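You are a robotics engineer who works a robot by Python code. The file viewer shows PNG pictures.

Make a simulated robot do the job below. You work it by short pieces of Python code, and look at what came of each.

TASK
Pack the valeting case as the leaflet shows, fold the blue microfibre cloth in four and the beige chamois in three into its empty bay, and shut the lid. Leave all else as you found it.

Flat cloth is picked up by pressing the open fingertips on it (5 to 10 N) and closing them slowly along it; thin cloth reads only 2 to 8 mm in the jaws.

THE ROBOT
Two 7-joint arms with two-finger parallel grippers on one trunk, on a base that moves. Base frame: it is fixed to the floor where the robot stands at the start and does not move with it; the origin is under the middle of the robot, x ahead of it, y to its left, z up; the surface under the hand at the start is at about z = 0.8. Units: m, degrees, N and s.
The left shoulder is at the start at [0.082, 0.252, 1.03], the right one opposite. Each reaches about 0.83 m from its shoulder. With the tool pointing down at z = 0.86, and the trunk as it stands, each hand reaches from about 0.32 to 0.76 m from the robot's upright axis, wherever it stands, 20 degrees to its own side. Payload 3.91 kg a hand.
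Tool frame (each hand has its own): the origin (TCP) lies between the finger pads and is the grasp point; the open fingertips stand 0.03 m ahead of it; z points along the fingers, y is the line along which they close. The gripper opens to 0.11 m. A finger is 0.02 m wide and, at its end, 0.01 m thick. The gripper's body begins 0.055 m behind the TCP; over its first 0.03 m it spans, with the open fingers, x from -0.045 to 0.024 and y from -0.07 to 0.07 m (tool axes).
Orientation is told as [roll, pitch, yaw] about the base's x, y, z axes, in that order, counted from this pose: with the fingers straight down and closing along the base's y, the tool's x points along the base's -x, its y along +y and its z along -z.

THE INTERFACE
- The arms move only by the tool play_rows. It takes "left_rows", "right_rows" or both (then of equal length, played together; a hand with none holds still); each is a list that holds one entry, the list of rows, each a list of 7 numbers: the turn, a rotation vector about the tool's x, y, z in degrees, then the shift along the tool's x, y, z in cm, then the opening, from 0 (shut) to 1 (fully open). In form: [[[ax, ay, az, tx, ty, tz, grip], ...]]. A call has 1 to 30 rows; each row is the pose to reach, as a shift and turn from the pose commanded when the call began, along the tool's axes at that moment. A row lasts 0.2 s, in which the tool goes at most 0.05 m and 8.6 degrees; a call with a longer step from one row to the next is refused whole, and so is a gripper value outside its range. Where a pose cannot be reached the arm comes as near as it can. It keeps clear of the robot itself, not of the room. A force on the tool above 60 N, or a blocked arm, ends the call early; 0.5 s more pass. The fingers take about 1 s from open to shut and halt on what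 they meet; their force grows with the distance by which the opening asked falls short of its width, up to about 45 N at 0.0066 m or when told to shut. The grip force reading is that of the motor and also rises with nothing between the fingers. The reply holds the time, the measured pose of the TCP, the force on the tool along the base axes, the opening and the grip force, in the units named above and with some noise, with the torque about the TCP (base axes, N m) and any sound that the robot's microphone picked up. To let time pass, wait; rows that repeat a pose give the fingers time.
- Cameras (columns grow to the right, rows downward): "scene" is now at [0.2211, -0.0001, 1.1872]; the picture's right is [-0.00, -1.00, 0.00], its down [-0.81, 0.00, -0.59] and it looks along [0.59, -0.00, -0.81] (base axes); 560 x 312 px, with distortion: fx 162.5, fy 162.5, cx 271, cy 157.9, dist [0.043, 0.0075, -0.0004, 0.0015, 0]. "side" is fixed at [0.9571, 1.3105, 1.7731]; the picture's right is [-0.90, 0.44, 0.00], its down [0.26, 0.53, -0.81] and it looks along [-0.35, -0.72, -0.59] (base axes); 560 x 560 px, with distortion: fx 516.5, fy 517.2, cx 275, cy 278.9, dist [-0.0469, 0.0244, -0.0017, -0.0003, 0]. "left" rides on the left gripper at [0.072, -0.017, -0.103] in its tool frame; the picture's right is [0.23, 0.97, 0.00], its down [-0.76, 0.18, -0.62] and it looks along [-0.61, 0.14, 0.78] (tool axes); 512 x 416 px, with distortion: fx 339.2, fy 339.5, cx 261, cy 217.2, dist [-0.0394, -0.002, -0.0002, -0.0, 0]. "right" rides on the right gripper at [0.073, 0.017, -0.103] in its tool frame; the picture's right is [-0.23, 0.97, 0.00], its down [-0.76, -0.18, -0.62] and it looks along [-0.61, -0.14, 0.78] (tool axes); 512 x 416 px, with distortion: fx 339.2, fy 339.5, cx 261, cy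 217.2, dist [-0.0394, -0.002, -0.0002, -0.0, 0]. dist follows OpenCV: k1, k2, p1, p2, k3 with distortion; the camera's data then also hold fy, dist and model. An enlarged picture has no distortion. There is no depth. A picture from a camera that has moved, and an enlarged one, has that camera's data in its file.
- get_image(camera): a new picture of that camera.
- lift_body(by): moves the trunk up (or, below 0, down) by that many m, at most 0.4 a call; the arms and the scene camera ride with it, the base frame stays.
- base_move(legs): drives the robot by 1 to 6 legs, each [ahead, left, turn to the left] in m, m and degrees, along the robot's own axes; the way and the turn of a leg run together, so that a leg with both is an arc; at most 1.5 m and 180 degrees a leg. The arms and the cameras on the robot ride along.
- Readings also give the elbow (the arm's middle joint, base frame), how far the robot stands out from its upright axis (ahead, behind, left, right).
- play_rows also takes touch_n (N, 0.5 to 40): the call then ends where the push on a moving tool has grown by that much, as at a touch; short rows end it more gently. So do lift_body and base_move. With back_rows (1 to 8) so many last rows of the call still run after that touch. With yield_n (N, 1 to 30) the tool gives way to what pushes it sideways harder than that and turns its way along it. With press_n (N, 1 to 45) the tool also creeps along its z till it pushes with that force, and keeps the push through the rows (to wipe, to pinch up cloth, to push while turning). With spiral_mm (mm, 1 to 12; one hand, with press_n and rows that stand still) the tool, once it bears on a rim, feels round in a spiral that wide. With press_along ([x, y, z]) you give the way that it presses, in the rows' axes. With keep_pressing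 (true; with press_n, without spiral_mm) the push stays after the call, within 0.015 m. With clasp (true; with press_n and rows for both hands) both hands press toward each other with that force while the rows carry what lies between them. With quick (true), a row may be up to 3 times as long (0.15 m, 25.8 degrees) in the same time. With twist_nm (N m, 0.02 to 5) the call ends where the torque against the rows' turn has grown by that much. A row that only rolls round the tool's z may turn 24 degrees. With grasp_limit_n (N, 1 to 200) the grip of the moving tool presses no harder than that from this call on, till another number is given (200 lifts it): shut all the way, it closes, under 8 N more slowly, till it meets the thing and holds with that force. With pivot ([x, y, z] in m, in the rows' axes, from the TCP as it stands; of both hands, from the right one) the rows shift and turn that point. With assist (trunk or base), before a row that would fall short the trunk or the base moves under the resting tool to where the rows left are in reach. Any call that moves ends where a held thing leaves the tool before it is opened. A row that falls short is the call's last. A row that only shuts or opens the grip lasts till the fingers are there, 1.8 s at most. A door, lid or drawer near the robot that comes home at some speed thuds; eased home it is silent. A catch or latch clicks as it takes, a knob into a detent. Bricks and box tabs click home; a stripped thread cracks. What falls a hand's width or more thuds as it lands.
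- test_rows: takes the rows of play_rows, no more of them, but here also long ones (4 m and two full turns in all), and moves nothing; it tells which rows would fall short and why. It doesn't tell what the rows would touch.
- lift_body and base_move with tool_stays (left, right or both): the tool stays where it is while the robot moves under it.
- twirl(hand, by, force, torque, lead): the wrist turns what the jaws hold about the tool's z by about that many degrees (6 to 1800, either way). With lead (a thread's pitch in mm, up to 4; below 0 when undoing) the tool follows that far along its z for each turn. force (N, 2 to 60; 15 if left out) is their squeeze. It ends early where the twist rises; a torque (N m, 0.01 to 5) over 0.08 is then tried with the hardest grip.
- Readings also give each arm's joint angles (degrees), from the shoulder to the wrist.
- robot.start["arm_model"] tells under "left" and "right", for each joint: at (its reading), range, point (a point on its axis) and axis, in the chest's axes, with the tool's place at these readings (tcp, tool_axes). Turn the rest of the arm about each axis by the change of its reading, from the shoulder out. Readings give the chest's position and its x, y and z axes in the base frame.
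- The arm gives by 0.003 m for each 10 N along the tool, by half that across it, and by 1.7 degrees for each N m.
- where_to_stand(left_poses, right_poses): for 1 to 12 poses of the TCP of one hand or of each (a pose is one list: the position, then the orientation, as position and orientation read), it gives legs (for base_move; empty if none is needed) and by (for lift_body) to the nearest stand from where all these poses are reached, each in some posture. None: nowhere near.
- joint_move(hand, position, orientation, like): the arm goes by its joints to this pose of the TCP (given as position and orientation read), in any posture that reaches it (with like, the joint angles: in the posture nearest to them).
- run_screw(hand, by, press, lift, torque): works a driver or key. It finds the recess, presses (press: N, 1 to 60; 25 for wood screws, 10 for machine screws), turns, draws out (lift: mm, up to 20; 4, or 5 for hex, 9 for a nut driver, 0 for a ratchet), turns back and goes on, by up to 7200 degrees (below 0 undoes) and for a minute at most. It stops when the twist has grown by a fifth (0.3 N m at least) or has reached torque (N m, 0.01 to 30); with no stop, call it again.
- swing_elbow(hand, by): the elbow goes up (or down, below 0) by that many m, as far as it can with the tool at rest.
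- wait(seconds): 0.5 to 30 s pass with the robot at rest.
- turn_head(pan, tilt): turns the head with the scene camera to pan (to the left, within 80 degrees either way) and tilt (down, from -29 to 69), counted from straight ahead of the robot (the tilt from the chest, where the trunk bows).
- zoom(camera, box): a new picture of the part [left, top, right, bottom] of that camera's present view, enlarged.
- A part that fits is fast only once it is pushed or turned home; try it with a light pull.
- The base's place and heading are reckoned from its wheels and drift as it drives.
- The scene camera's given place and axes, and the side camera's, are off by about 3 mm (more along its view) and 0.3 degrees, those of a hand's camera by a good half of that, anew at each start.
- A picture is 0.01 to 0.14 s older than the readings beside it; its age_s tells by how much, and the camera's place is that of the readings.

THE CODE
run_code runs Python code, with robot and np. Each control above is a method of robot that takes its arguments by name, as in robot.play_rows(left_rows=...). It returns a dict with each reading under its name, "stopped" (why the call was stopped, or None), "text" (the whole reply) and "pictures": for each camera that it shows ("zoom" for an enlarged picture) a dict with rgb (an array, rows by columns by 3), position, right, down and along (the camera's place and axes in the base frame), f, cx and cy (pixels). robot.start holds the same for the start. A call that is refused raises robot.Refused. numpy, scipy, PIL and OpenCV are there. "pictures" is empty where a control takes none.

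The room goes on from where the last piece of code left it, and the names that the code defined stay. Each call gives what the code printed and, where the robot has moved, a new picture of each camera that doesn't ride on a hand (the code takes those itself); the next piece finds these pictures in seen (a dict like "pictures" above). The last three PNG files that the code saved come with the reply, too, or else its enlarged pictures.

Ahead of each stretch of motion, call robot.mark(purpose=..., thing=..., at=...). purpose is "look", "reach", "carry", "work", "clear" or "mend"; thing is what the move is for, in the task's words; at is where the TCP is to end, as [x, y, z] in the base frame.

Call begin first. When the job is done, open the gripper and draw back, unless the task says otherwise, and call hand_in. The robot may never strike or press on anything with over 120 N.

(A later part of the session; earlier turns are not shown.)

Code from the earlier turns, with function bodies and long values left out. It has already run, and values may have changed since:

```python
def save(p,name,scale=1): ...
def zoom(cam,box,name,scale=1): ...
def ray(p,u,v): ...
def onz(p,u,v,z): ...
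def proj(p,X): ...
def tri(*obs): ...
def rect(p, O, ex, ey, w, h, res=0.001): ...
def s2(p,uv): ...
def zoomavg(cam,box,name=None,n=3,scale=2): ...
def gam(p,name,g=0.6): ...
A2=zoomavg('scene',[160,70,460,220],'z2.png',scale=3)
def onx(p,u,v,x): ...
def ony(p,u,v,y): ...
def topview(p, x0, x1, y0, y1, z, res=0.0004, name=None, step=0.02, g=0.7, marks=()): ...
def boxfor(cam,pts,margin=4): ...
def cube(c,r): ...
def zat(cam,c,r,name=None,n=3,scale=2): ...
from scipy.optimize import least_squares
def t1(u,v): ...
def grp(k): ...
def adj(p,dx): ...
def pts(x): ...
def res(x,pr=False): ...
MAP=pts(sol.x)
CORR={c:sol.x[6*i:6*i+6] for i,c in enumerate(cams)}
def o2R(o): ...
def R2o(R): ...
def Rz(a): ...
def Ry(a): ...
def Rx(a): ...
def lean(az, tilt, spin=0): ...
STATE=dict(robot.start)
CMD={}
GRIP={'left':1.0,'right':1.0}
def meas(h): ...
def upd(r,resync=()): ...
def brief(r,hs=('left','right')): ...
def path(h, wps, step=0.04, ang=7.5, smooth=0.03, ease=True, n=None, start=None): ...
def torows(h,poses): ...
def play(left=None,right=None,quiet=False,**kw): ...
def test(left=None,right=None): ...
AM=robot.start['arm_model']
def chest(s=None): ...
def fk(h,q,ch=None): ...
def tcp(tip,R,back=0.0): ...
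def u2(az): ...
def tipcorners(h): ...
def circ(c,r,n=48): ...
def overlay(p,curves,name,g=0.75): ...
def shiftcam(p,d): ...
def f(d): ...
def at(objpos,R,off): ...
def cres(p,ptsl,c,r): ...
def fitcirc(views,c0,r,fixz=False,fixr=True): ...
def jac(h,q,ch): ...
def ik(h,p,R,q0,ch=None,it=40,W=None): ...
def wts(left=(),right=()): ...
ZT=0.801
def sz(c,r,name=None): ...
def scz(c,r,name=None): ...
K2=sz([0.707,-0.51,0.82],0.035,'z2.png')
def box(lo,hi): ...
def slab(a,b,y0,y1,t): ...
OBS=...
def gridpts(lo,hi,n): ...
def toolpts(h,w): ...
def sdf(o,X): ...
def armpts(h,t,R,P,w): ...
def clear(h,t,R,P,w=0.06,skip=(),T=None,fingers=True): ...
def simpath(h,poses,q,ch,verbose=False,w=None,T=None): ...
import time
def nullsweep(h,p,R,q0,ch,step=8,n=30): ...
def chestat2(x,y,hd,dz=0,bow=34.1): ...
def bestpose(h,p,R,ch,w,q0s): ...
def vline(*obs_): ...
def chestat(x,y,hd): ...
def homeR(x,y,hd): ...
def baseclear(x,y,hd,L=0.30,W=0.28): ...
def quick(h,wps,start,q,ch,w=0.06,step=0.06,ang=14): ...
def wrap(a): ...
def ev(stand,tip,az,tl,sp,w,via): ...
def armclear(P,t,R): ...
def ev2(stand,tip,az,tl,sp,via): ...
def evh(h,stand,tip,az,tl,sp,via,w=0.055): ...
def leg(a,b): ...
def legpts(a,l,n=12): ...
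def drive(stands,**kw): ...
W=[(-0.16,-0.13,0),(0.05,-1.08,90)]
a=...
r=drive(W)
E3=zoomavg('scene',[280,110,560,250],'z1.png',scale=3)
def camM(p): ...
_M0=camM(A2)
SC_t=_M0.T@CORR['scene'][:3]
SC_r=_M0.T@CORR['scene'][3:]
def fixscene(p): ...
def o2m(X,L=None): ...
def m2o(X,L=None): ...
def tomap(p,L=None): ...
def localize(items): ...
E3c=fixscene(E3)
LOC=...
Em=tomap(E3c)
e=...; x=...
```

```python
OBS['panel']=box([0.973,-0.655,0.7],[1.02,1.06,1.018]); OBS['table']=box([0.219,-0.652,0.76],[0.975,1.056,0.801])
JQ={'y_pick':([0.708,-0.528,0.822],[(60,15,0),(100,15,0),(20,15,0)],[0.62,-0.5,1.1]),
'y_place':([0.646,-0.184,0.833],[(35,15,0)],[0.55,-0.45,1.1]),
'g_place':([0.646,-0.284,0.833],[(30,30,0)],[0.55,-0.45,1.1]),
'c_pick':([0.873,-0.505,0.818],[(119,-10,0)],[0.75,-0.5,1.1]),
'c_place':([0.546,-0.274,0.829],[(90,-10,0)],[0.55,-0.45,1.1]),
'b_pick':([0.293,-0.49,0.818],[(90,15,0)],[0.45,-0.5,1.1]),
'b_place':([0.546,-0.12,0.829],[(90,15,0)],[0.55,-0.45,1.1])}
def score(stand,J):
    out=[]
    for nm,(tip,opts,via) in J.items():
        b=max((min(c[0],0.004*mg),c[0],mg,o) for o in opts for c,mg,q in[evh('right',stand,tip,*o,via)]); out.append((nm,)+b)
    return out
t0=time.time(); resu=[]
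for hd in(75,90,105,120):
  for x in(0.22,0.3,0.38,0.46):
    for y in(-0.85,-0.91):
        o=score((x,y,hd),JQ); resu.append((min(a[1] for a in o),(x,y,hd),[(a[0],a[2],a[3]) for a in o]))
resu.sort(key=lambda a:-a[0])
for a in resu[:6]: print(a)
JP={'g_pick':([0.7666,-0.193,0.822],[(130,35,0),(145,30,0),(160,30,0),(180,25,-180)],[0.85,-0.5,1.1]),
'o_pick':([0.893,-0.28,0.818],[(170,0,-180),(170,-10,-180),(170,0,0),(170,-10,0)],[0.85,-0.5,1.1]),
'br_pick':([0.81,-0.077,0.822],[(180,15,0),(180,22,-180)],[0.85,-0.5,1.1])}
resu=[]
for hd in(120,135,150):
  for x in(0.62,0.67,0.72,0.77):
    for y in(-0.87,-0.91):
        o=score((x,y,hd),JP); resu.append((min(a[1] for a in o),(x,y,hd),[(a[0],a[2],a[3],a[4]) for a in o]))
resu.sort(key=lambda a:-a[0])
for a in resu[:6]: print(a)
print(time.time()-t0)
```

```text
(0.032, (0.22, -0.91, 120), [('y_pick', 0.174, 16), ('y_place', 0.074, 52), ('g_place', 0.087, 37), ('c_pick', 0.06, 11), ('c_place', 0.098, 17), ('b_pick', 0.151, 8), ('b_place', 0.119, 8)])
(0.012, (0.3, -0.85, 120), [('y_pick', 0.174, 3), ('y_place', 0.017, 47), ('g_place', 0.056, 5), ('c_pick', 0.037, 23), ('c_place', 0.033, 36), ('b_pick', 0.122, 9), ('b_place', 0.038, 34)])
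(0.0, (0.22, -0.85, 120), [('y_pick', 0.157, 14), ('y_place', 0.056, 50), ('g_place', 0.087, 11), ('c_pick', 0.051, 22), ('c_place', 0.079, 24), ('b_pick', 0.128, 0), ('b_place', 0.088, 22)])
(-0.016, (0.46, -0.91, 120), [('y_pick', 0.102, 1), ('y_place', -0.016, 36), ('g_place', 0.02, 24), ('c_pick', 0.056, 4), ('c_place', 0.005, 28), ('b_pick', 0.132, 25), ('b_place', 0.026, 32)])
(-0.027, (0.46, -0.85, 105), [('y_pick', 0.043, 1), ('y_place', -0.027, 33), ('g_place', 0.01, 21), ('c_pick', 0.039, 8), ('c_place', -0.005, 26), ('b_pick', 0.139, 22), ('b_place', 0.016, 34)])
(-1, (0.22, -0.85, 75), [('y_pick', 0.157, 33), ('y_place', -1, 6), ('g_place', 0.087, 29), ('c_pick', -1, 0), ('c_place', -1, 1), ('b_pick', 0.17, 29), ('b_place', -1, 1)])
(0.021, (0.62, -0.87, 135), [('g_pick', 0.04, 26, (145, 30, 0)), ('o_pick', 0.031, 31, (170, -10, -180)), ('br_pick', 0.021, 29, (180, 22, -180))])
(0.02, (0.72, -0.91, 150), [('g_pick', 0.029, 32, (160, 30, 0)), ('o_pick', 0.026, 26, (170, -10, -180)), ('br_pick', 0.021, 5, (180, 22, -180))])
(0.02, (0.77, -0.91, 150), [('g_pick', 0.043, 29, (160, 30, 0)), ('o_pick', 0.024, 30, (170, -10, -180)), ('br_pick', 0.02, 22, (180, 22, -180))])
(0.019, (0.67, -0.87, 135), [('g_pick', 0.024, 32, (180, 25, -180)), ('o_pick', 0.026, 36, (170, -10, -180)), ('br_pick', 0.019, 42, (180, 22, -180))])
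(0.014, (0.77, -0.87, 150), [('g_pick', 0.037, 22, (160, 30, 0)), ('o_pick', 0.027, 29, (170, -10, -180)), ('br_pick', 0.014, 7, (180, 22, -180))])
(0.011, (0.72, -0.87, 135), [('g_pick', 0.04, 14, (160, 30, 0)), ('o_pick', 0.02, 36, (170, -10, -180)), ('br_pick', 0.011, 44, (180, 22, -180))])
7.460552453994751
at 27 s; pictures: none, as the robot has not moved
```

```python
def stand_o(s): p=m2o([s[0],s[1],0]); return (p[0],p[1],s[2]-LOC[2])
def stand_m(): s=STATE['robot x, y, heading']; p=o2m([s[0],s[1],0]); return (p[0],p[1],s[2]+LOC[2])
def W_(wps):  # map-frame waypoints to the odometry frame
    out=[]
    for w in wps:
        w=list(w)+[None]*(3-len(w))
        out.append((None if w[0] is None else m2o(w[0]),None if w[1] is None else Rz(-LOC[2])@w[1],w[2]))
    return out
def mpath(h,wps,**kw): return path(h,W_(wps),**kw)
def mpose(h,cmd=False):
    p,R=CMD[h] if cmd else meas(h); return o2m(p),Rz(LOC[2])@R
def sim(h,poses,q=None,verbose=False,w=None,ch=None):
    q=np.array(STATE[h+'_joint angles'] if q is None else q,float); ch=ch or chest(); T=(Rz(LOC[2]),np.array([LOC[0],LOC[1],0])); lim=np.array(AM[h]['range'])
    worst=((9,),0); mgw=(999,0,0); emax=0; dq=0
    for i,(p,R,g) in enumerate(poses):
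        q0=q; q,e,P=ik(h,p,R,q,ch); c=clear(h,p,R,P,w if w else g*0.11,T=T); m=np.minimum(q-lim[:,0],lim[:,1]-q); dq=max(dq,np.abs(q-q0).max())
        if verbose: print(i,np.round(o2m(p),3),c,round(e,4),np.round(q),np.round(o2m(P[3]),2))
        if c[0]<worst[0][0]: worst=(c,i)
        if m.min()<mgw[0]: mgw=(round(float(m.min())),int(m.argmin())+1,i)
        emax=max(emax,e)
    print('sim',len(poses),'rows: clear',worst,'joint margin',mgw,'err',round(emax,4),'max dq',round(dq),'end q',np.round(q)); return q
Q=(0.26,-0.90,120)
robot.mark(purpose='reach',thing='yellow applicator pad',at=[0.70,-0.535,0.85])
r=drive([stand_o(Q)])
r=robot.turn_head(pan=-50,tilt=45); upd(r)
E3=zoomavg('scene',[140,60,480,250],'z1.png',scale=3)
```

```text
[[0.133, -0.244, 30.055]] -> [0.2463, -0.9176, 117.4] stopped in leg 1: the robot was blocked (the scanner: something stands in the base's way); the commanded pose is now the measured one t 33.3
at 35 s; pictures: scene, side, z1.png
```

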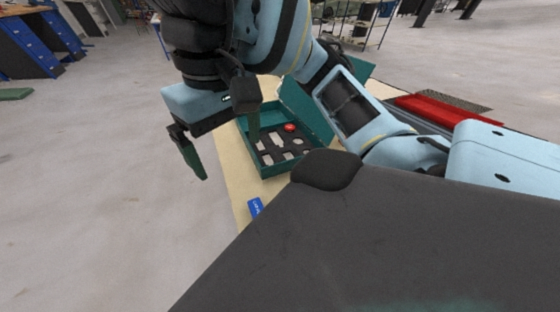

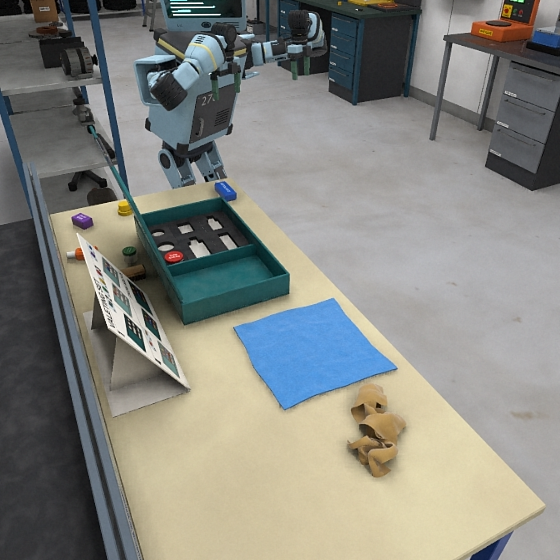

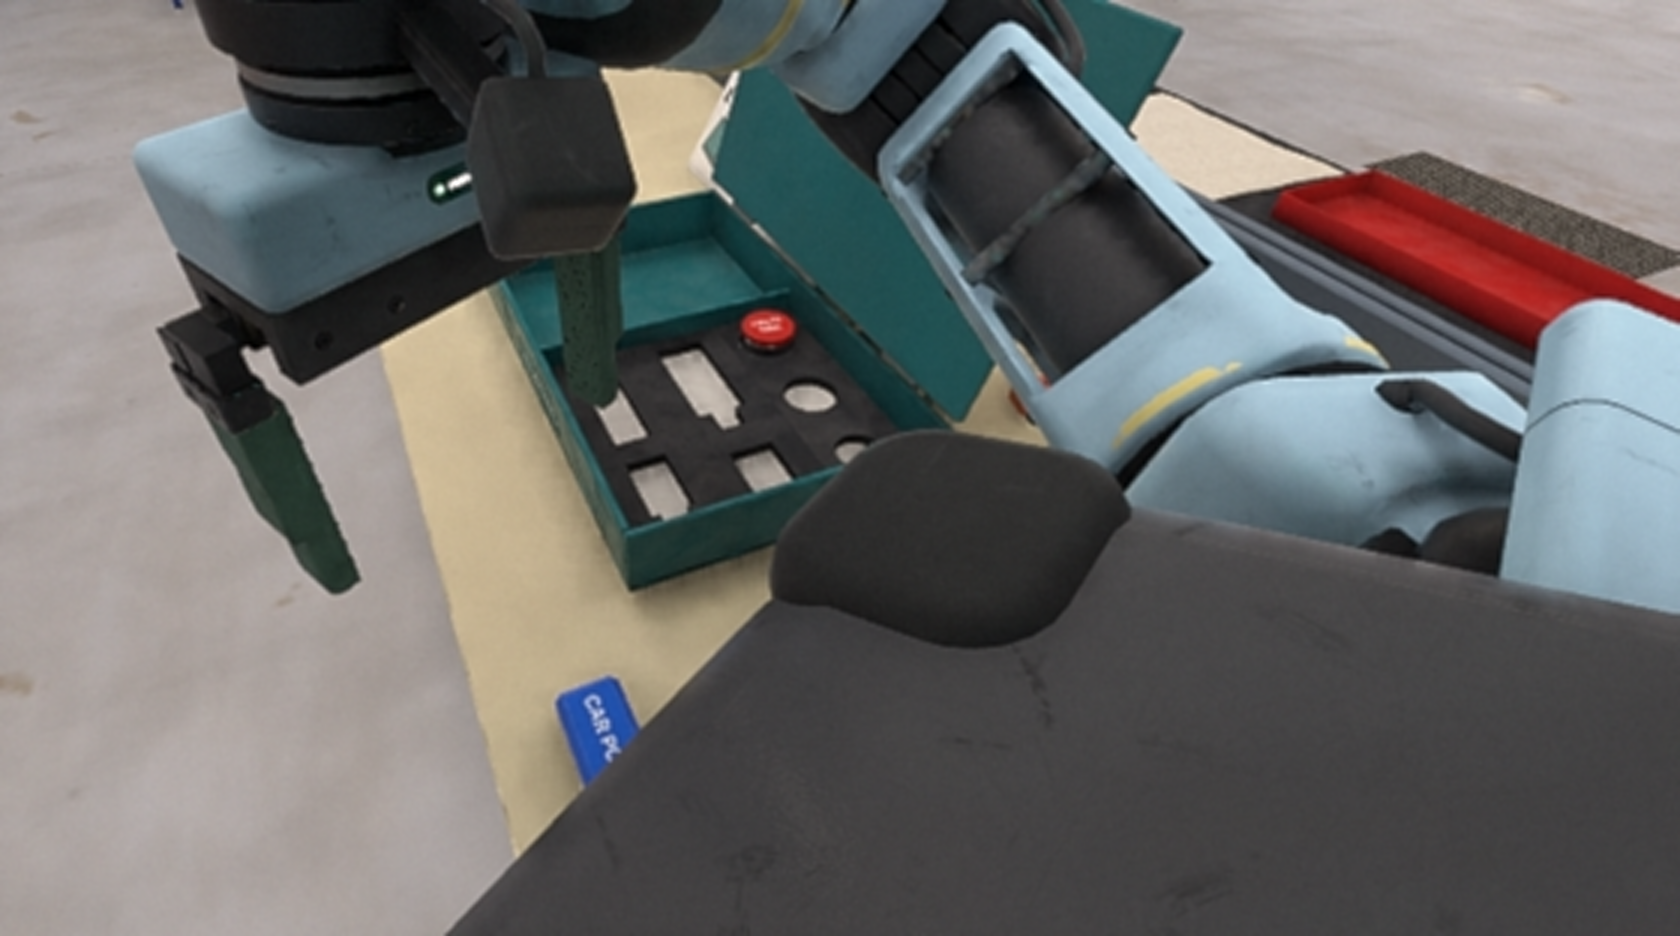

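```python
E3c=fixscene(E3)
LOC=localize([(E3c,(625,531),MAP['c_nrt']),(E3c,(631,590),np.array([0.374,-0.345,0.801])),(E3c,(626,464),MAP['or_nl']),(E3c,(665,455),MAP['or_fl']),(E3c,(732,452),MAP['clay_nl']),(E3c,(773,443),MAP['clay_fl']),(E3c,(659,354),MAP['blue_nl']),(E3c,(702,345),MAP['blue_fl']),(E3c,(810,396),MAP['h_yel'])])
print(stand_m(), mpose('right')[0])
YEL=np.array([0.708,-0.529,ZT])
for az in(40,60,80):
    Rg=lean(az,15); tipg=YEL+[0,0,0.021]+0.002*u2(az)
    pp=mpath('right',[([0.50,-0.53,1.05],lean((az+117)/2,8),0.7),(tcp(tipg,Rg,0.10),Rg,0.65),(tcp(tipg,Rg,0.05),)])
    print(az); q=sim('right',pp); test(right=pp)
    Rp=lean(38,15); tp=MAP['h_yel']+[0,0,0.008]
    pp2=mpath('right',[(tcp(tipg,Rg),),([0.66,-0.50,0.96],),([0.59,-0.33,0.97],Rp),(tcp(tp,Rp,0.06),),(tcp(tp,Rp),)],start=pp[-1][:2])
    q=sim('right',pp2,q,w=0.045)
```

```text
LOC [0.0005 0.0005 0.2919] res [ 0.0021  0.0046  0.0026  0.0018  0.0005  0.0016 -0.001  -0.0007  0.0033  0.0027  0.0004 -0.0002 -0.0012 -0.0031 -0.0027 -0.0056 -0.0039 -0.001 ]
(np.float64(0.25147152065239775), np.float64(-0.9158463373674699), np.float64(117.69193312465495)) [ 0.2587 -0.5533  1.2076]
40
sim 15 rows: clear ((0.137, 'upper', 'lid'), 3) joint margin (0, 4, 3) err 0.0409 max dq 10 end q [  93.  129. -111.  134. -125.   60.  -85.]
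15 rows: right hand would fall short: row 4, 5, 6, 7, 8, 9, 10, 11, 12, 13, 14, 15 (row 4: joint 4 at its end (1 is at the shoulder); short by 0.006 m and 1.0 degrees; another posture of the arm reaches the last pose; with assist the robot looks for a place from which the rows are in reach)
sim 16 rows: clear ((0.023, 'housing', 'lid'), 15) joint margin (9, 4, 4) err 0.0002 max dq 11 end q [  90.   69.  -93.   58. -100.   64. -105.]
60
sim 15 rows: clear ((0.137, 'upper', 'lid'), 3) joint margin (0, 4, 3) err 0.0409 max dq 10 end q [  97.  134. -114.  134. -123.   55. -112.]
15 rows: right hand would fall short: row 4, 5, 6, 7, 8, 9, 10, 11, 12, 13, 14, 15 (row 4: joint 4 at its end (1 is at the shoulder); short by 0.008 m and 1.0 degrees; another posture of the arm reaches the last pose; with assist the robot looks for a place from which the rows are in reach)
sim 16 rows: clear ((0.023, 'housing', 'lid'), 15) joint margin (9, 4, 4) err 0.0 max dq 11 end q [  93.   68.  -99.   58.  -98.   62. -105.]
80
sim 16 rows: clear ((0.136, 'upper', 'lid'), 3) joint margin (0, 4, 3) err 0.0395 max dq 10 end q [ 101.  139. -115.  131. -116.   52. -142.]
16 rows: right hand would fall short: row 5, 6, 7, 8, 9, 10, 11, 12, 13, 14, 15, 16 (row 5: joint 4 at its end (1 is at the shoulder); short by 0.038 m and 3.0 degrees; another posture of the arm reaches the last pose; with assist the robot looks for a place from which the rows are in reach)
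sim 17 rows: clear ((0.023, 'housing', 'lid'), 16) joint margin (10, 4, 4) err 0.0 max dq 11 end q [  96.   68. -104.   58.  -96.   61. -105.]
at 35 s; pictures: scene, side
```

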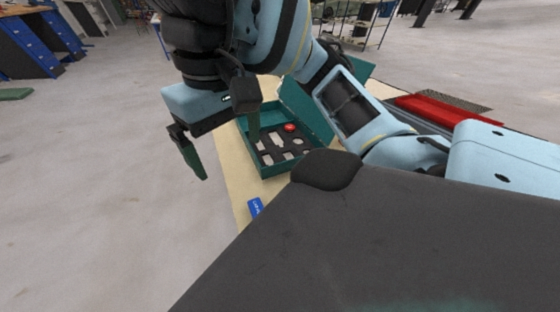

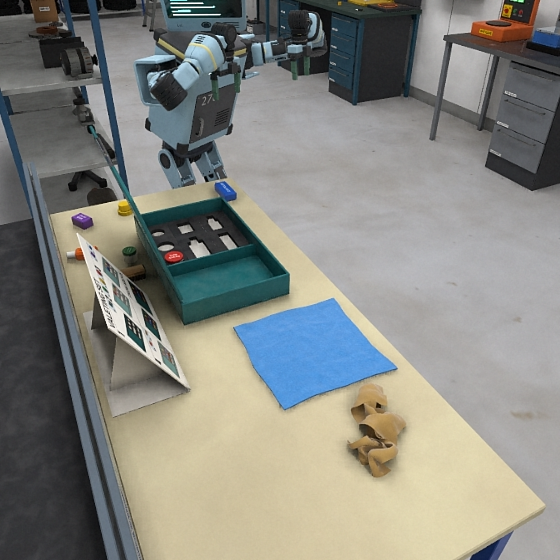

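```python
for az,tl in((50,8),(70,8)):
    Rg=lean(az,tl); tipg=YEL+[0,0,0.021]+0.001*u2(az)
    pp=mpath('right',[([0.38,-0.44,1.10],lean(100,4),0.8),([0.58,-0.44,0.99],lean(az+15,6),0.7),(tcp(tipg,Rg,0.075),Rg,0.65),(tcp(tipg,Rg,0.05),)])
    print(az); q=sim('right',pp); test(right=pp)
    Rp=lean(30,tl); tp=MAP['h_yel']+[0,0,0.008]
    pp2=mpath('right',[(tcp(tipg,Rg),),([0.68,-0.49,0.94],),([0.61,-0.36,0.97],Rp),(tcp(tp,Rp,0.08),),(tcp(tp,Rp),)],start=pp[-1][:2])
    q=sim('right',pp2,q,w=0.045)
```

```text
50
sim 17 rows: clear ((0.107, 'finger', 'wall_r'), 11) joint margin (0, 6, 0) err 0.0 max dq 7 end q [  80.  127. -103.  129. -110.   49. -103.]
17 rows: every row is in reach
sim 15 rows: clear ((0.021, 'housing', 'lid'), 14) joint margin (17, 4, 3) err 0.0001 max dq 13 end q [  82.   65.  -77.   47.  -99.   71. -108.]
70
sim 17 rows: clear ((0.118, 'finger', 'wall_r'), 11) joint margin (0, 6, 0) err 0.0 max dq 8 end q [  81.  129. -104.  128. -107.   46. -127.]
17 rows: every row is in reach
sim 17 rows: clear ((0.021, 'housing', 'lid'), 16) joint margin (18, 4, 3) err 0.0001 max dq 13 end q [  83.   65.  -78.   47.  -98.   71. -108.]
at 35 s; pictures: scene, side
```

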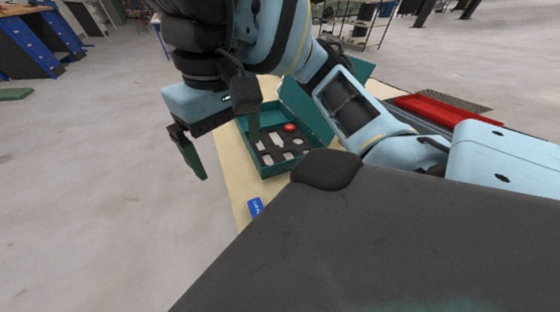

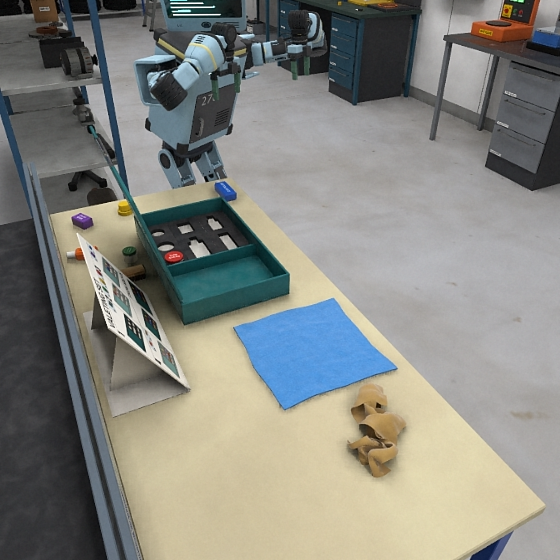

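```python
az,tl=50,12
Rg=lean(az,tl); tipg=YEL+[0,0,0.021]+0.001*u2(az)
pp=mpath('right',[([0.38,-0.44,1.10],lean(100,4),0.8),([0.58,-0.44,0.99],lean(az+15,6),0.7),(tcp(tipg,Rg,0.075),Rg,0.65),(tcp(tipg,Rg,0.05),)])
q=sim('right',pp); test(right=pp)
robot.mark(purpose='reach',thing='yellow applicator pad',at=list(m2o(tcp(tipg,Rg))))
r=play(right=pp)
def hz(h,name='z1.png',box=[56,20,456,345]): return tomap(zoomavg(h,box,name,scale=2))
H1=hz('right')
H2=sz([0.708,-0.529,0.85],0.05,'z2.png')
def mtips(h): return o2m(tipcorners(h))
print(proj(H1,mtips('right')),proj(H2,mtips('right')))
overlay(H1,[circ(YEL,0.028),circ(YEL+[0,0,0.037],0.022)],'z1.png')
```

```text
sim 17 rows: clear ((0.107, 'finger', 'wall_r'), 11) joint margin (0, 6, 0) err 0.0 max dq 7 end q [  81.  128. -105.  132. -119.   49.  -96.]
17 rows: every row is in reach
t 38.8 stopped: None
right [ 0.6951 -0.5454  0.9005] [ -0.2 -12.   49.9] F [0.1, 0.1, 0.0] T [-0.01, 0.01, -0.01] w 0.0708 gf 0.0 
    elbow [0.7779, -0.8309, 1.219] [101.8, 133.0, -113.3, 132.0, -118.9, 62.5, -105.4]
  | right joints allow a turn about the tool's z of: [290.0, -140.0] / stops so far: 1
[[356.3541 446.2018]
 [316.8932 355.411 ]
 [728.5257 372.136 ]
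 [718.5323 268.2801]] [[369.9573 419.6076]
 [432.1913 389.6901]
 [767.2686 468.3468]
 [826.3358 437.7804]]
at 39 s; pictures: scene, side, z2.png, z1.png
```

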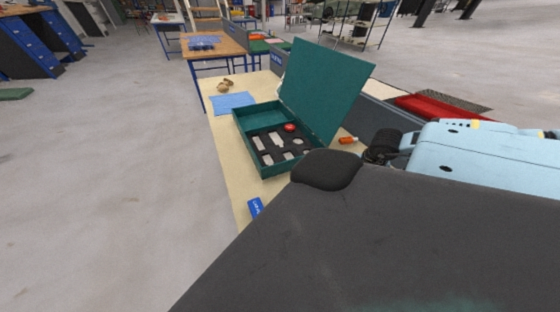

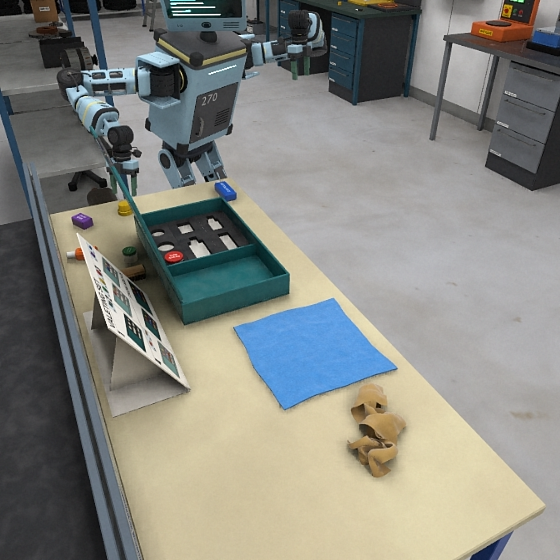

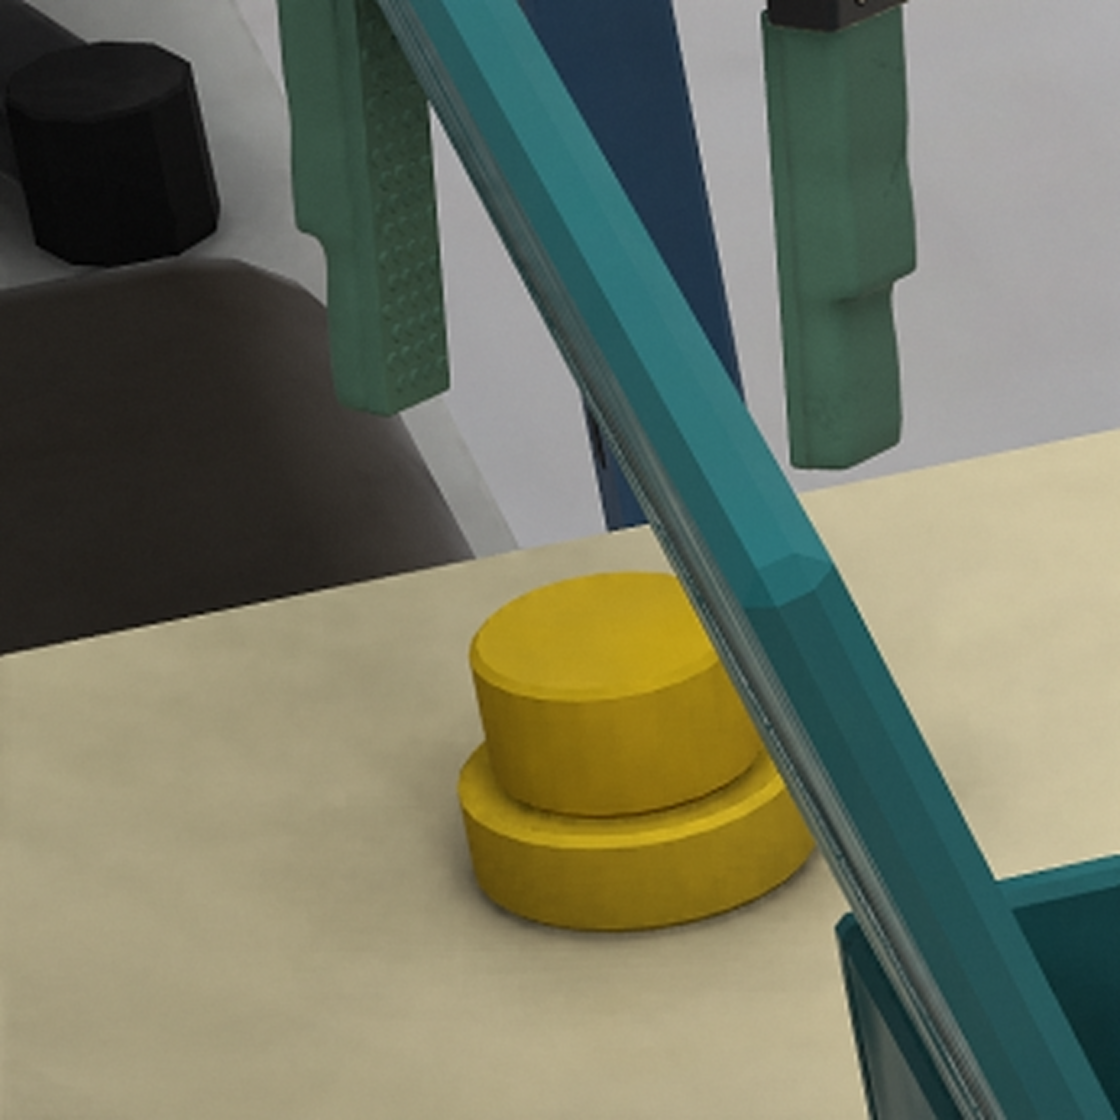

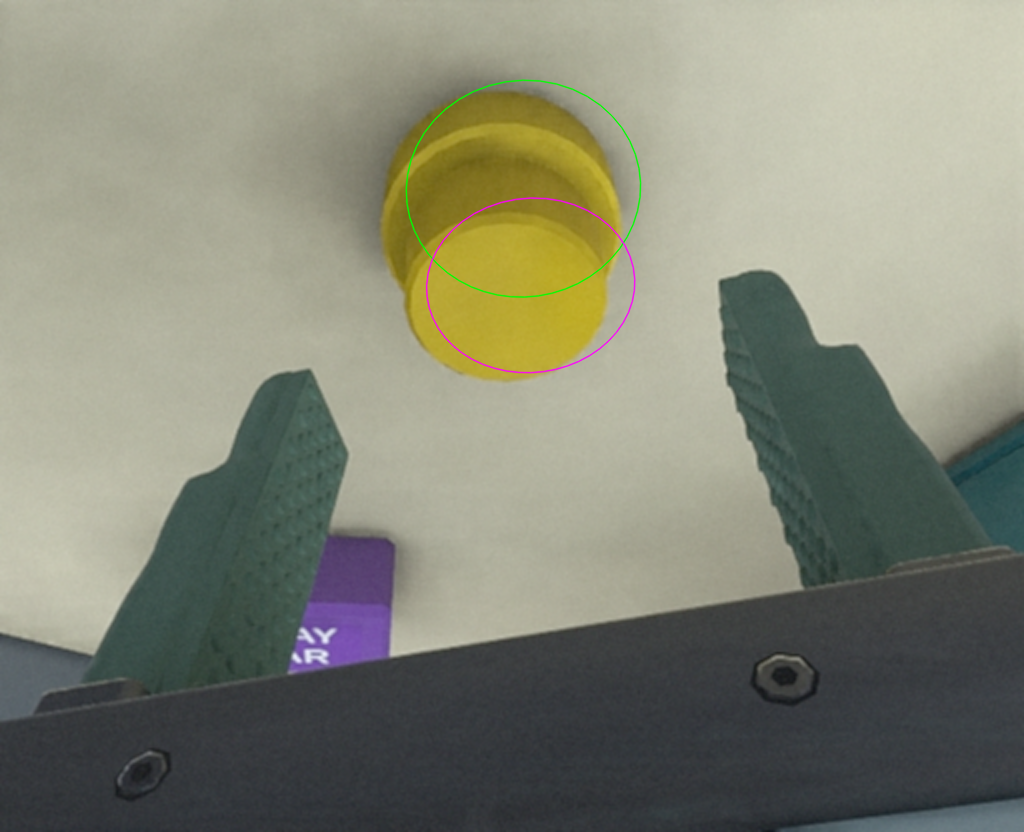

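```python
HC={'right':np.array([0.0005,-0.0021,0]),'left':np.array([0.0003,0.0002,0])}  # camera-frame shift
def hz(h,name='z1.png',box=[56,20,456,345],scale=2):
    p=zoomavg(h,box,name,scale=scale); p['position']=np.array(p['position'])+camM(p)@HC[h]; return tomap(p)
H1=hz('right',None); print(proj(H1,mtips('right')))
ytop=[(406,305),(415,340),(445,367),(490,380),(540,375),(580,354),(603,320),(606,285)]
ybot=[(388,180),(410,135),(450,103),(500,91),(550,99),(590,130),(612,170)]
a,e=fitcirc([(H1,ytop)],YEL+[0,0,0.037],0.022,True,False); print(a,e)
b,e=fitcirc([(H1,ybot)],YEL,0.028,True,False); print(b,e)
```

```text
[[353.746  457.1513]
 [314.0739 367.2475]
 [725.7423 383.8209]
 [715.507  280.9807]]
[ 0.7112 -0.5325  0.838   0.0215] 0.0004210470113880718
[ 0.7103 -0.533   0.801   0.0272] 0.0003279218303672317
at 39 s; pictures: 200_zoom.png, 201_zoom.png, 202_zoom.png
```

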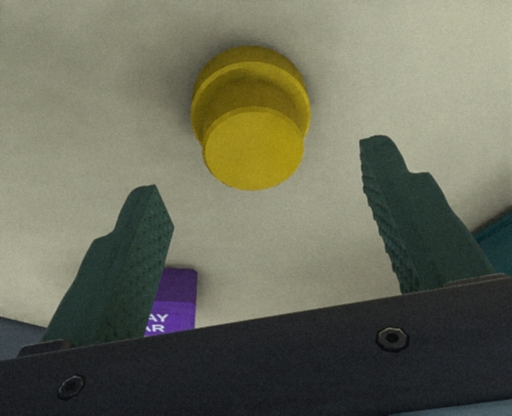

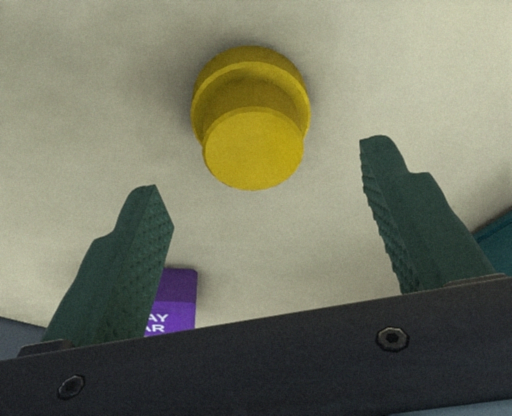

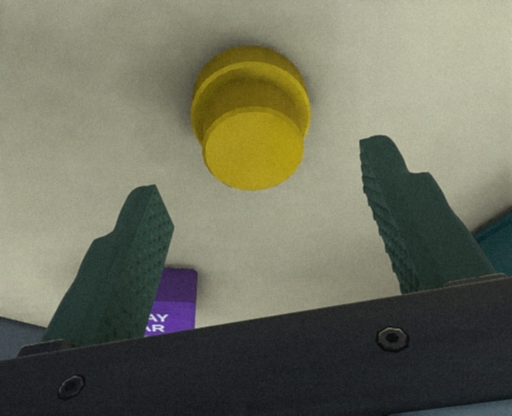

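```python
YT=np.array([0.7108,-0.5328,ZT]); tipg=YT+[0,0,0.0215]+0.0015*u2(az)
pp=mpath('right',[(tcp(tipg,Rg),Rg,0.58)],step=0.02)
r=play(right=pp+[(pp[-1][0],pp[-1][1],0.0)],grasp_limit_n=14)
pT,RT=mpose('right'); objR=RT.T@(YT-pT); print(objR)
H3=hz('right',None); overlay(H3,[circ(YT,0.0275),circ(YT+[0,0,0.037],0.0217)],'z1.png')
Rp=Rz(-22)@Rg
hov=at(MAP['h_yel']+[0.002,-0.003,0.018],Rp,objR)
pp2=mpath('right',[(at(YT+[-0.01,0.015,0.06],Rg,objR),),(at([0.66,-0.45,0.915],Rg,objR),),(at([0.615,-0.32,0.915],Rp,objR),Rp),(at([0.632,-0.20,0.90],Rp,objR),),(hov,)])
q=sim('right',pp2,w=0.045,verbose=True); test(right=pp2)
```

```text
t 44.4 stopped: None
right [ 0.7044 -0.5404  0.8526] [ -0.2 -12.1  49.6] F [0.1, 0.4, 0.7] T [-0.03, 0.01, -0.02] w 0.0145 gf 10.7 
    elbow [0.7819, -0.8091, 1.2041] [104.2, 128.6, -122.9, 125.9, -124.7, 56.2, -102.5]
  | right joints allow a turn about the tool's z of: [290.0, -140.0] / stops so far: 1
[0.0062 0.     0.0514]
0 [ 0.704 -0.531  0.873] (0.121, 'housing', 'table') 0.0 [ 103.  129. -118.  128. -122.   59. -104.] [ 0.79 -0.81  1.21]
1 [ 0.697 -0.519  0.906] (0.135, 'darkbox', 'lid') 0.0 [ 102.  130. -111.  130. -117.   64. -105.] [ 0.79 -0.81  1.22]
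2 [ 0.684 -0.498  0.931] (0.119, 'darkbox', 'lid') 0.0 [ 102.  127. -105.  130. -113.   69. -104.] [ 0.79 -0.79  1.22]
3 [ 0.668 -0.472  0.951] (0.105, 'darkbox', 'lid') 0.0 [ 103.  122. -101.  129. -110.   73. -102.] [ 0.79 -0.76  1.21]
4 [ 0.654 -0.443  0.964] (0.088, 'finger', 'wall_r') 0.0 [ 105.  117.  -98.  126. -108.   77.  -98.] [ 0.79 -0.73  1.21]
5 [ 0.641 -0.409  0.967] (0.069, 'finger', 'wall_r') 0.0 [ 105.  110.  -97.  121. -107.   80.  -91.] [ 0.78 -0.69  1.21]
6 [ 0.629 -0.374  0.967] (0.058, 'finger', 'wall_r') 0.0 [ 106.  103.  -97.  114. -106.   82.  -85.] [ 0.77 -0.65  1.2 ]
7 [ 0.618 -0.34   0.966] (0.06, 'finger', 'wall_r') 0.0 [ 106.   96.  -97.  107. -105.   83.  -80.] [ 0.75 -0.61  1.2 ]
8 [ 0.614 -0.304  0.964] (0.056, 'finger', 'wall_r') 0.0 [ 107.   90.  -97.   98. -103.   83.  -80.] [ 0.74 -0.58  1.2 ]
9 [ 0.619 -0.268  0.96 ] (0.062, 'finger', 'lid') 0.0 [ 106.   85.  -98.   89. -102.   81.  -84.] [ 0.72 -0.56  1.2 ]
10 [ 0.624 -0.232  0.955] (0.056, 'finger', 'lid') 0.0 [ 106.   79.  -98.   78. -100.   79.  -90.] [ 0.7  -0.53  1.2 ]
11 [ 0.63  -0.205  0.941] (0.046, 'finger', 'lid') 0.0 [104.  74. -98.  67. -98.  76. -94.] [ 0.67 -0.51  1.19]
12 [ 0.64  -0.193  0.911] (0.03, 'finger', 'wall_far') 0.0 [100.  70. -99.  60. -96.  72. -98.] [ 0.66 -0.5   1.18]
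13 [ 0.644 -0.189  0.895] (0.024, 'finger', 'wall_far') 0.0 [  98.   69. -100.   56.  -95.   69. -100.] [ 0.65 -0.5   1.17]
sim 14 rows: clear ((0.024, 'finger', 'wall_far'), 13) joint margin (14, 4, 2) err 0.0 max dq 11 end q [  98.   69. -100.   56.  -95.   69. -100.]
14 rows: every row is in reach
at 44 s; pictures: scene, side, z1.png
```

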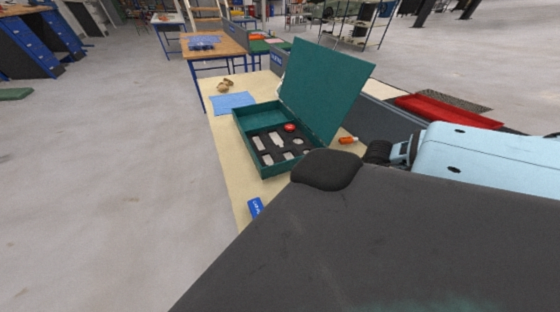

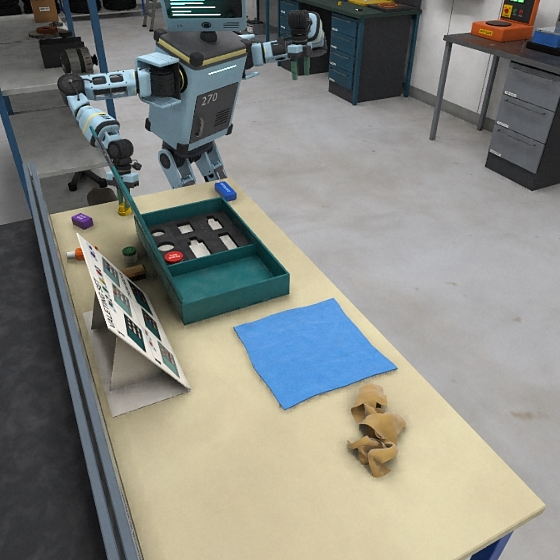

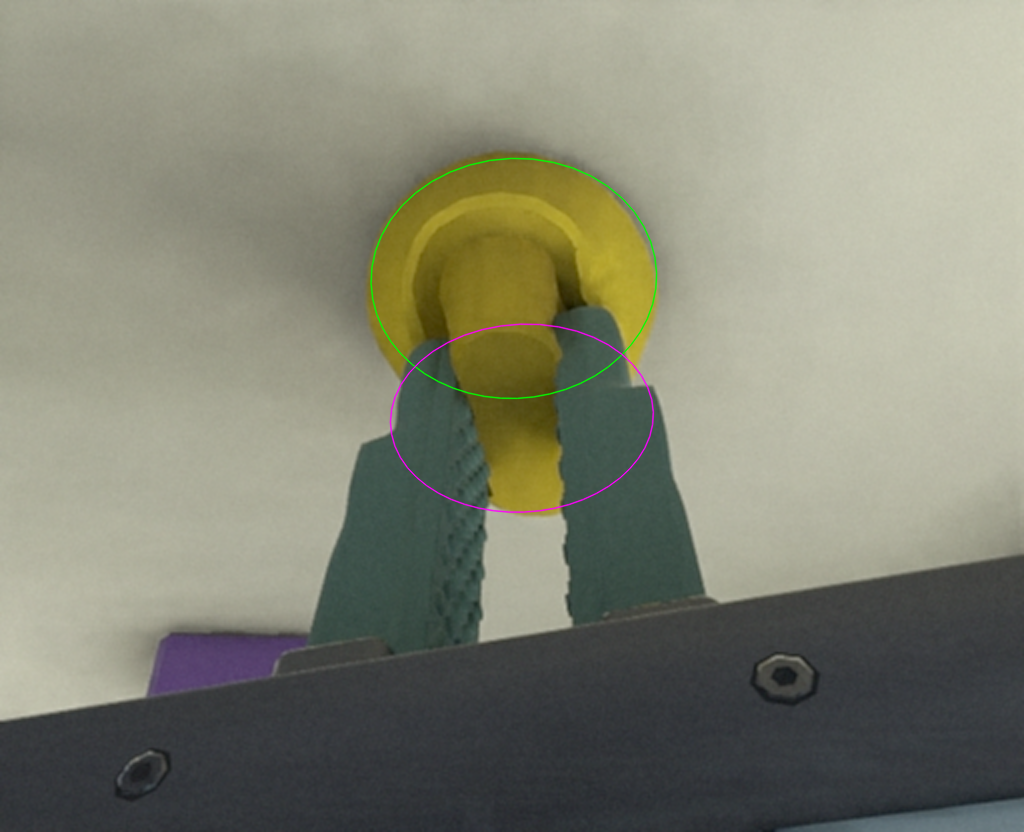

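```python
GRIP['right']=0.28
pp2=[(p,R,0.28) for p,R,g in pp2]
robot.mark(purpose='carry',thing='yellow applicator pad',at=list(m2o(at(MAP['h_yel']-[0,0,0.014],Rp,objR))))
r=play(right=[(CMD['right'][0],CMD['right'][1],0.28)]+pp2)
H5=hz('right',None); pT,RT=mpose('right'); ob=pT+RT@objR; print(ob)
overlay(H5,[circ(ob,0.0275),circ(MAP['h_yel'],0.0298)],'z1.png')
H7=sz([0.646,-0.184,0.85],0.045); overlay(H7,[circ(ob,0.0275),circ(MAP['h_yel'],0.0298)],'z2.png')
H6=tomap(fixscene(zat('scene',m2o([0.646,-0.184,0.84]),0.05))); overlay(H6,[circ(ob,0.0275),circ(MAP['h_yel'],0.0298)],'z3.png')
```

```text
t 48.1 stopped: None
right [ 0.6434 -0.193   0.8954] [  0.2 -11.9  27.6] F [0.1, 0.0, -0.4] T [0.01, 0.0, -0.01] w 0.031 gf 1.9 
    elbow [0.6502, -0.503, 1.1739] [98.7, 69.0, -100.4, 56.3, -94.1, 69.0, -99.6]
  | right joints allow a turn about the tool's z of: [270.0, -70.0] / stops so far: 1
[ 0.6488 -0.1869  0.8438]
at 48 s; pictures: scene, side, z1.png, z2.png, z3.png
```

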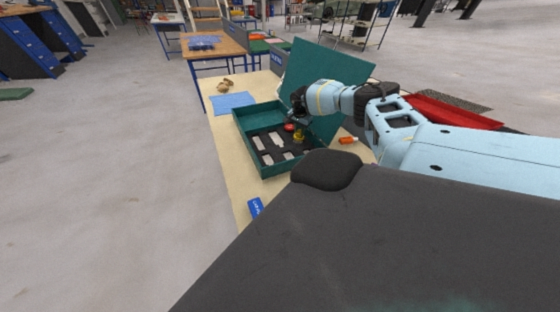

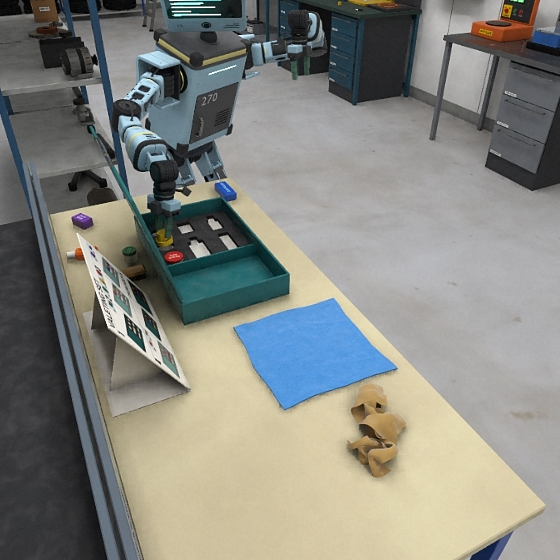

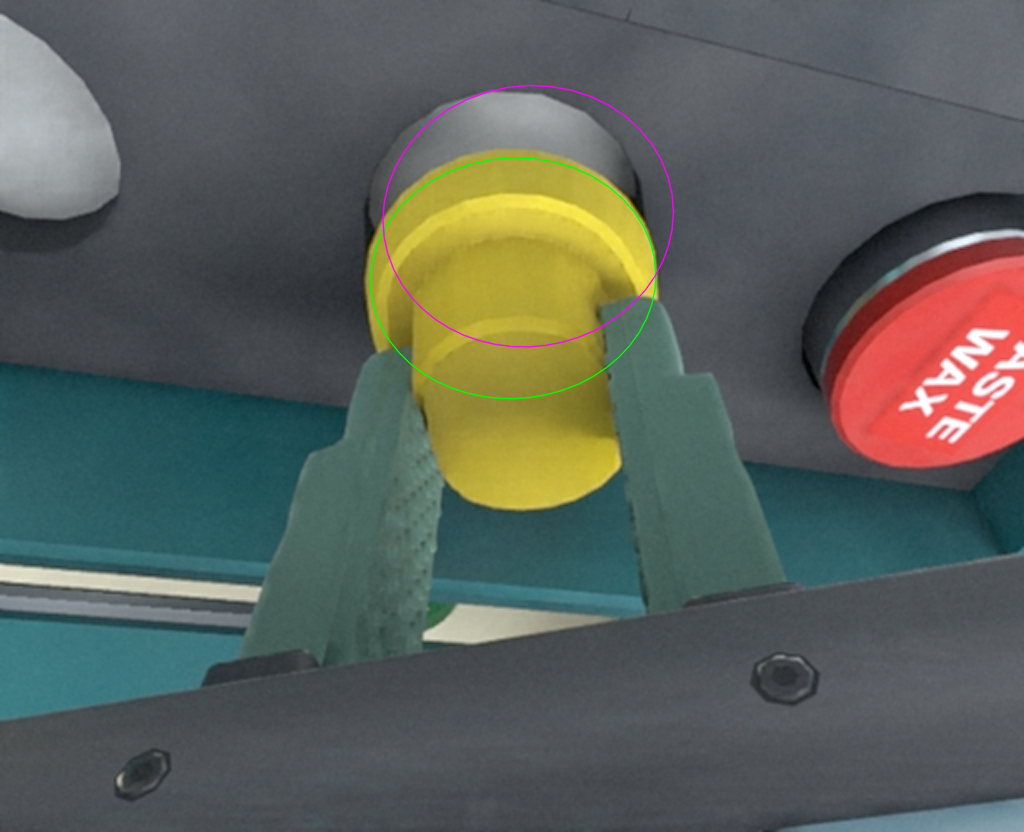

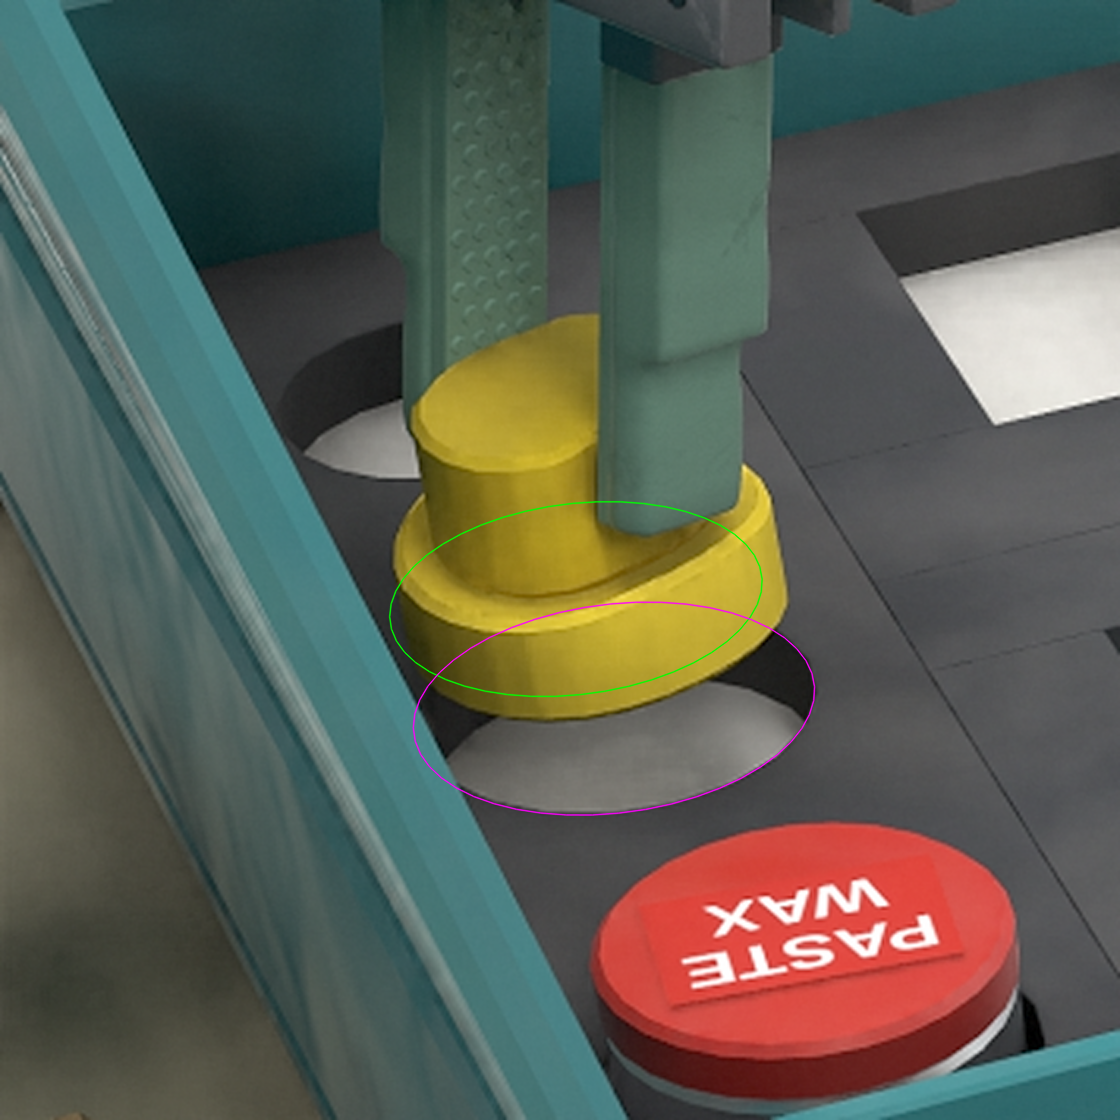

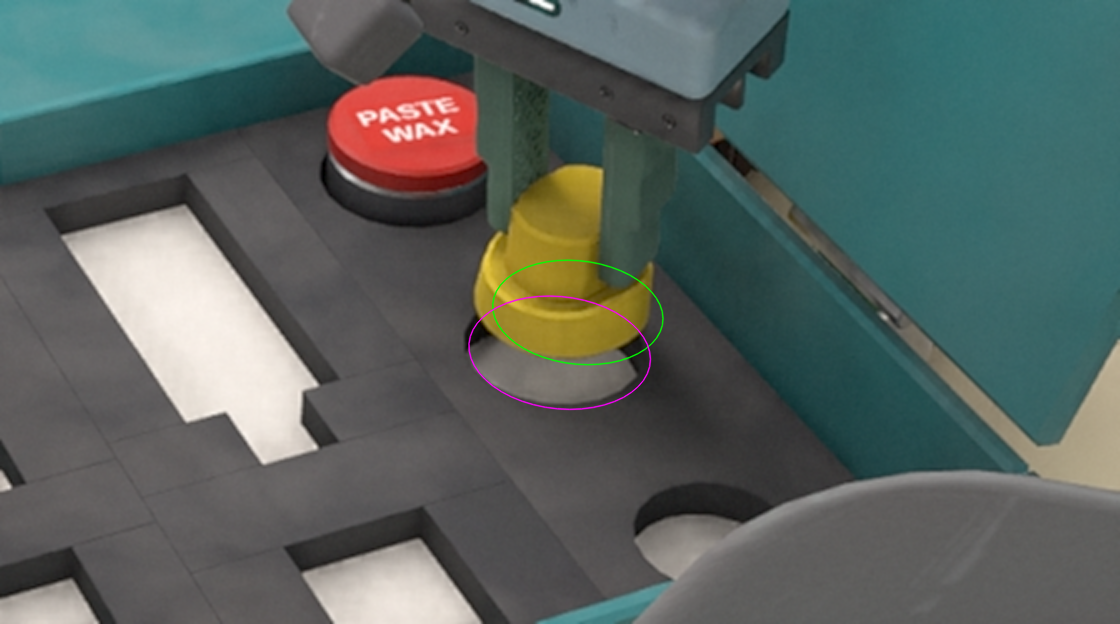

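```python
rim5=[(366,215),(378,170),(410,127),(455,100),(510,91),(560,101),(605,131),(632,172),(641,205)]
pad5=[(372,235),(400,195),(440,166),(480,153),(520,151),(560,160),(600,182),(635,215)]
pad7=[(410,665),(440,697),(490,714),(550,719),(620,711),(690,688),(750,656),(785,608)]
pad6=[(479,312),(495,335),(525,351),(565,357),(600,352),(630,338),(648,315)]
rim6=[(465,345),(478,375),(510,396),(560,405),(605,400),(635,382),(645,360)]
print('hand rim',fitcirc([(H5,rim5)],MAP['h_yel'],0.0298),fitcirc([(H5,rim5)],MAP['h_yel'],0.0298,True,False))
print('hand pad',fitcirc([(H5,pad5)],ob,0.028,True,False))
a,e=fitcirc([(H6,rim6)],MAP['h_yel'],0.0298,True); print('scene rim',a,e)
H6s=shiftcam(H6,MAP['h_yel']-a[:3])
print('pad',fitcirc([(H6s,pad6),(H7,pad7)],ob,0.028,False,False))
```

```text
hand rim (array([ 0.6527, -0.1867,  0.8156,  0.0298]), 0.0002014725954348276) (array([ 0.6468, -0.1885,  0.8255,  0.028 ]), 0.0001881464567763877)
hand pad (array([ 0.6478, -0.1883,  0.8438,  0.0273]), 0.0003535385432624147)
scene rim [ 0.6456 -0.1818  0.8255  0.0298] 0.0005270047011826234
pad (array([ 0.6477, -0.182 ,  0.8429,  0.0282]), 0.0013968753884494242)
at 48 s; pictures: none, as the robot has not moved
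```

```python
p0=mpose('right',True)[0]; d=np.array([-0.0013,-0.001,0])
r=play(right=mpath('right',[(p0+d+[0,0,-0.008],),(p0+d+[0,0,-0.032],)],step=0.005,smooth=0,ease=False),touch_n=4)
print(mpose('right')[0]-p0)
H7=sz([0.646,-0.184,0.84],0.045,'z2.png')
H6=zat('scene',m2o([0.646,-0.184,0.84]),0.05,'z3.png')
```

```text
t 49.9 stopped: None
right [ 0.6415 -0.1943  0.8639] [  0.2 -11.9  27.6] F [0.1, 0.1, 1.9] T [0.01, 0.01, -0.01] w 0.031 gf 2.7 
    elbow [0.642, -0.499, 1.1608] [94.5, 67.0, -100.4, 53.7, -92.8, 65.0, -99.8]
  | right joints allow a turn about the tool's z of: [270.0, -70.0] / stops so far: 1
[-0.0012 -0.0016 -0.0312]
at 50 s; pictures: scene, side, z2.png, z3.png
```

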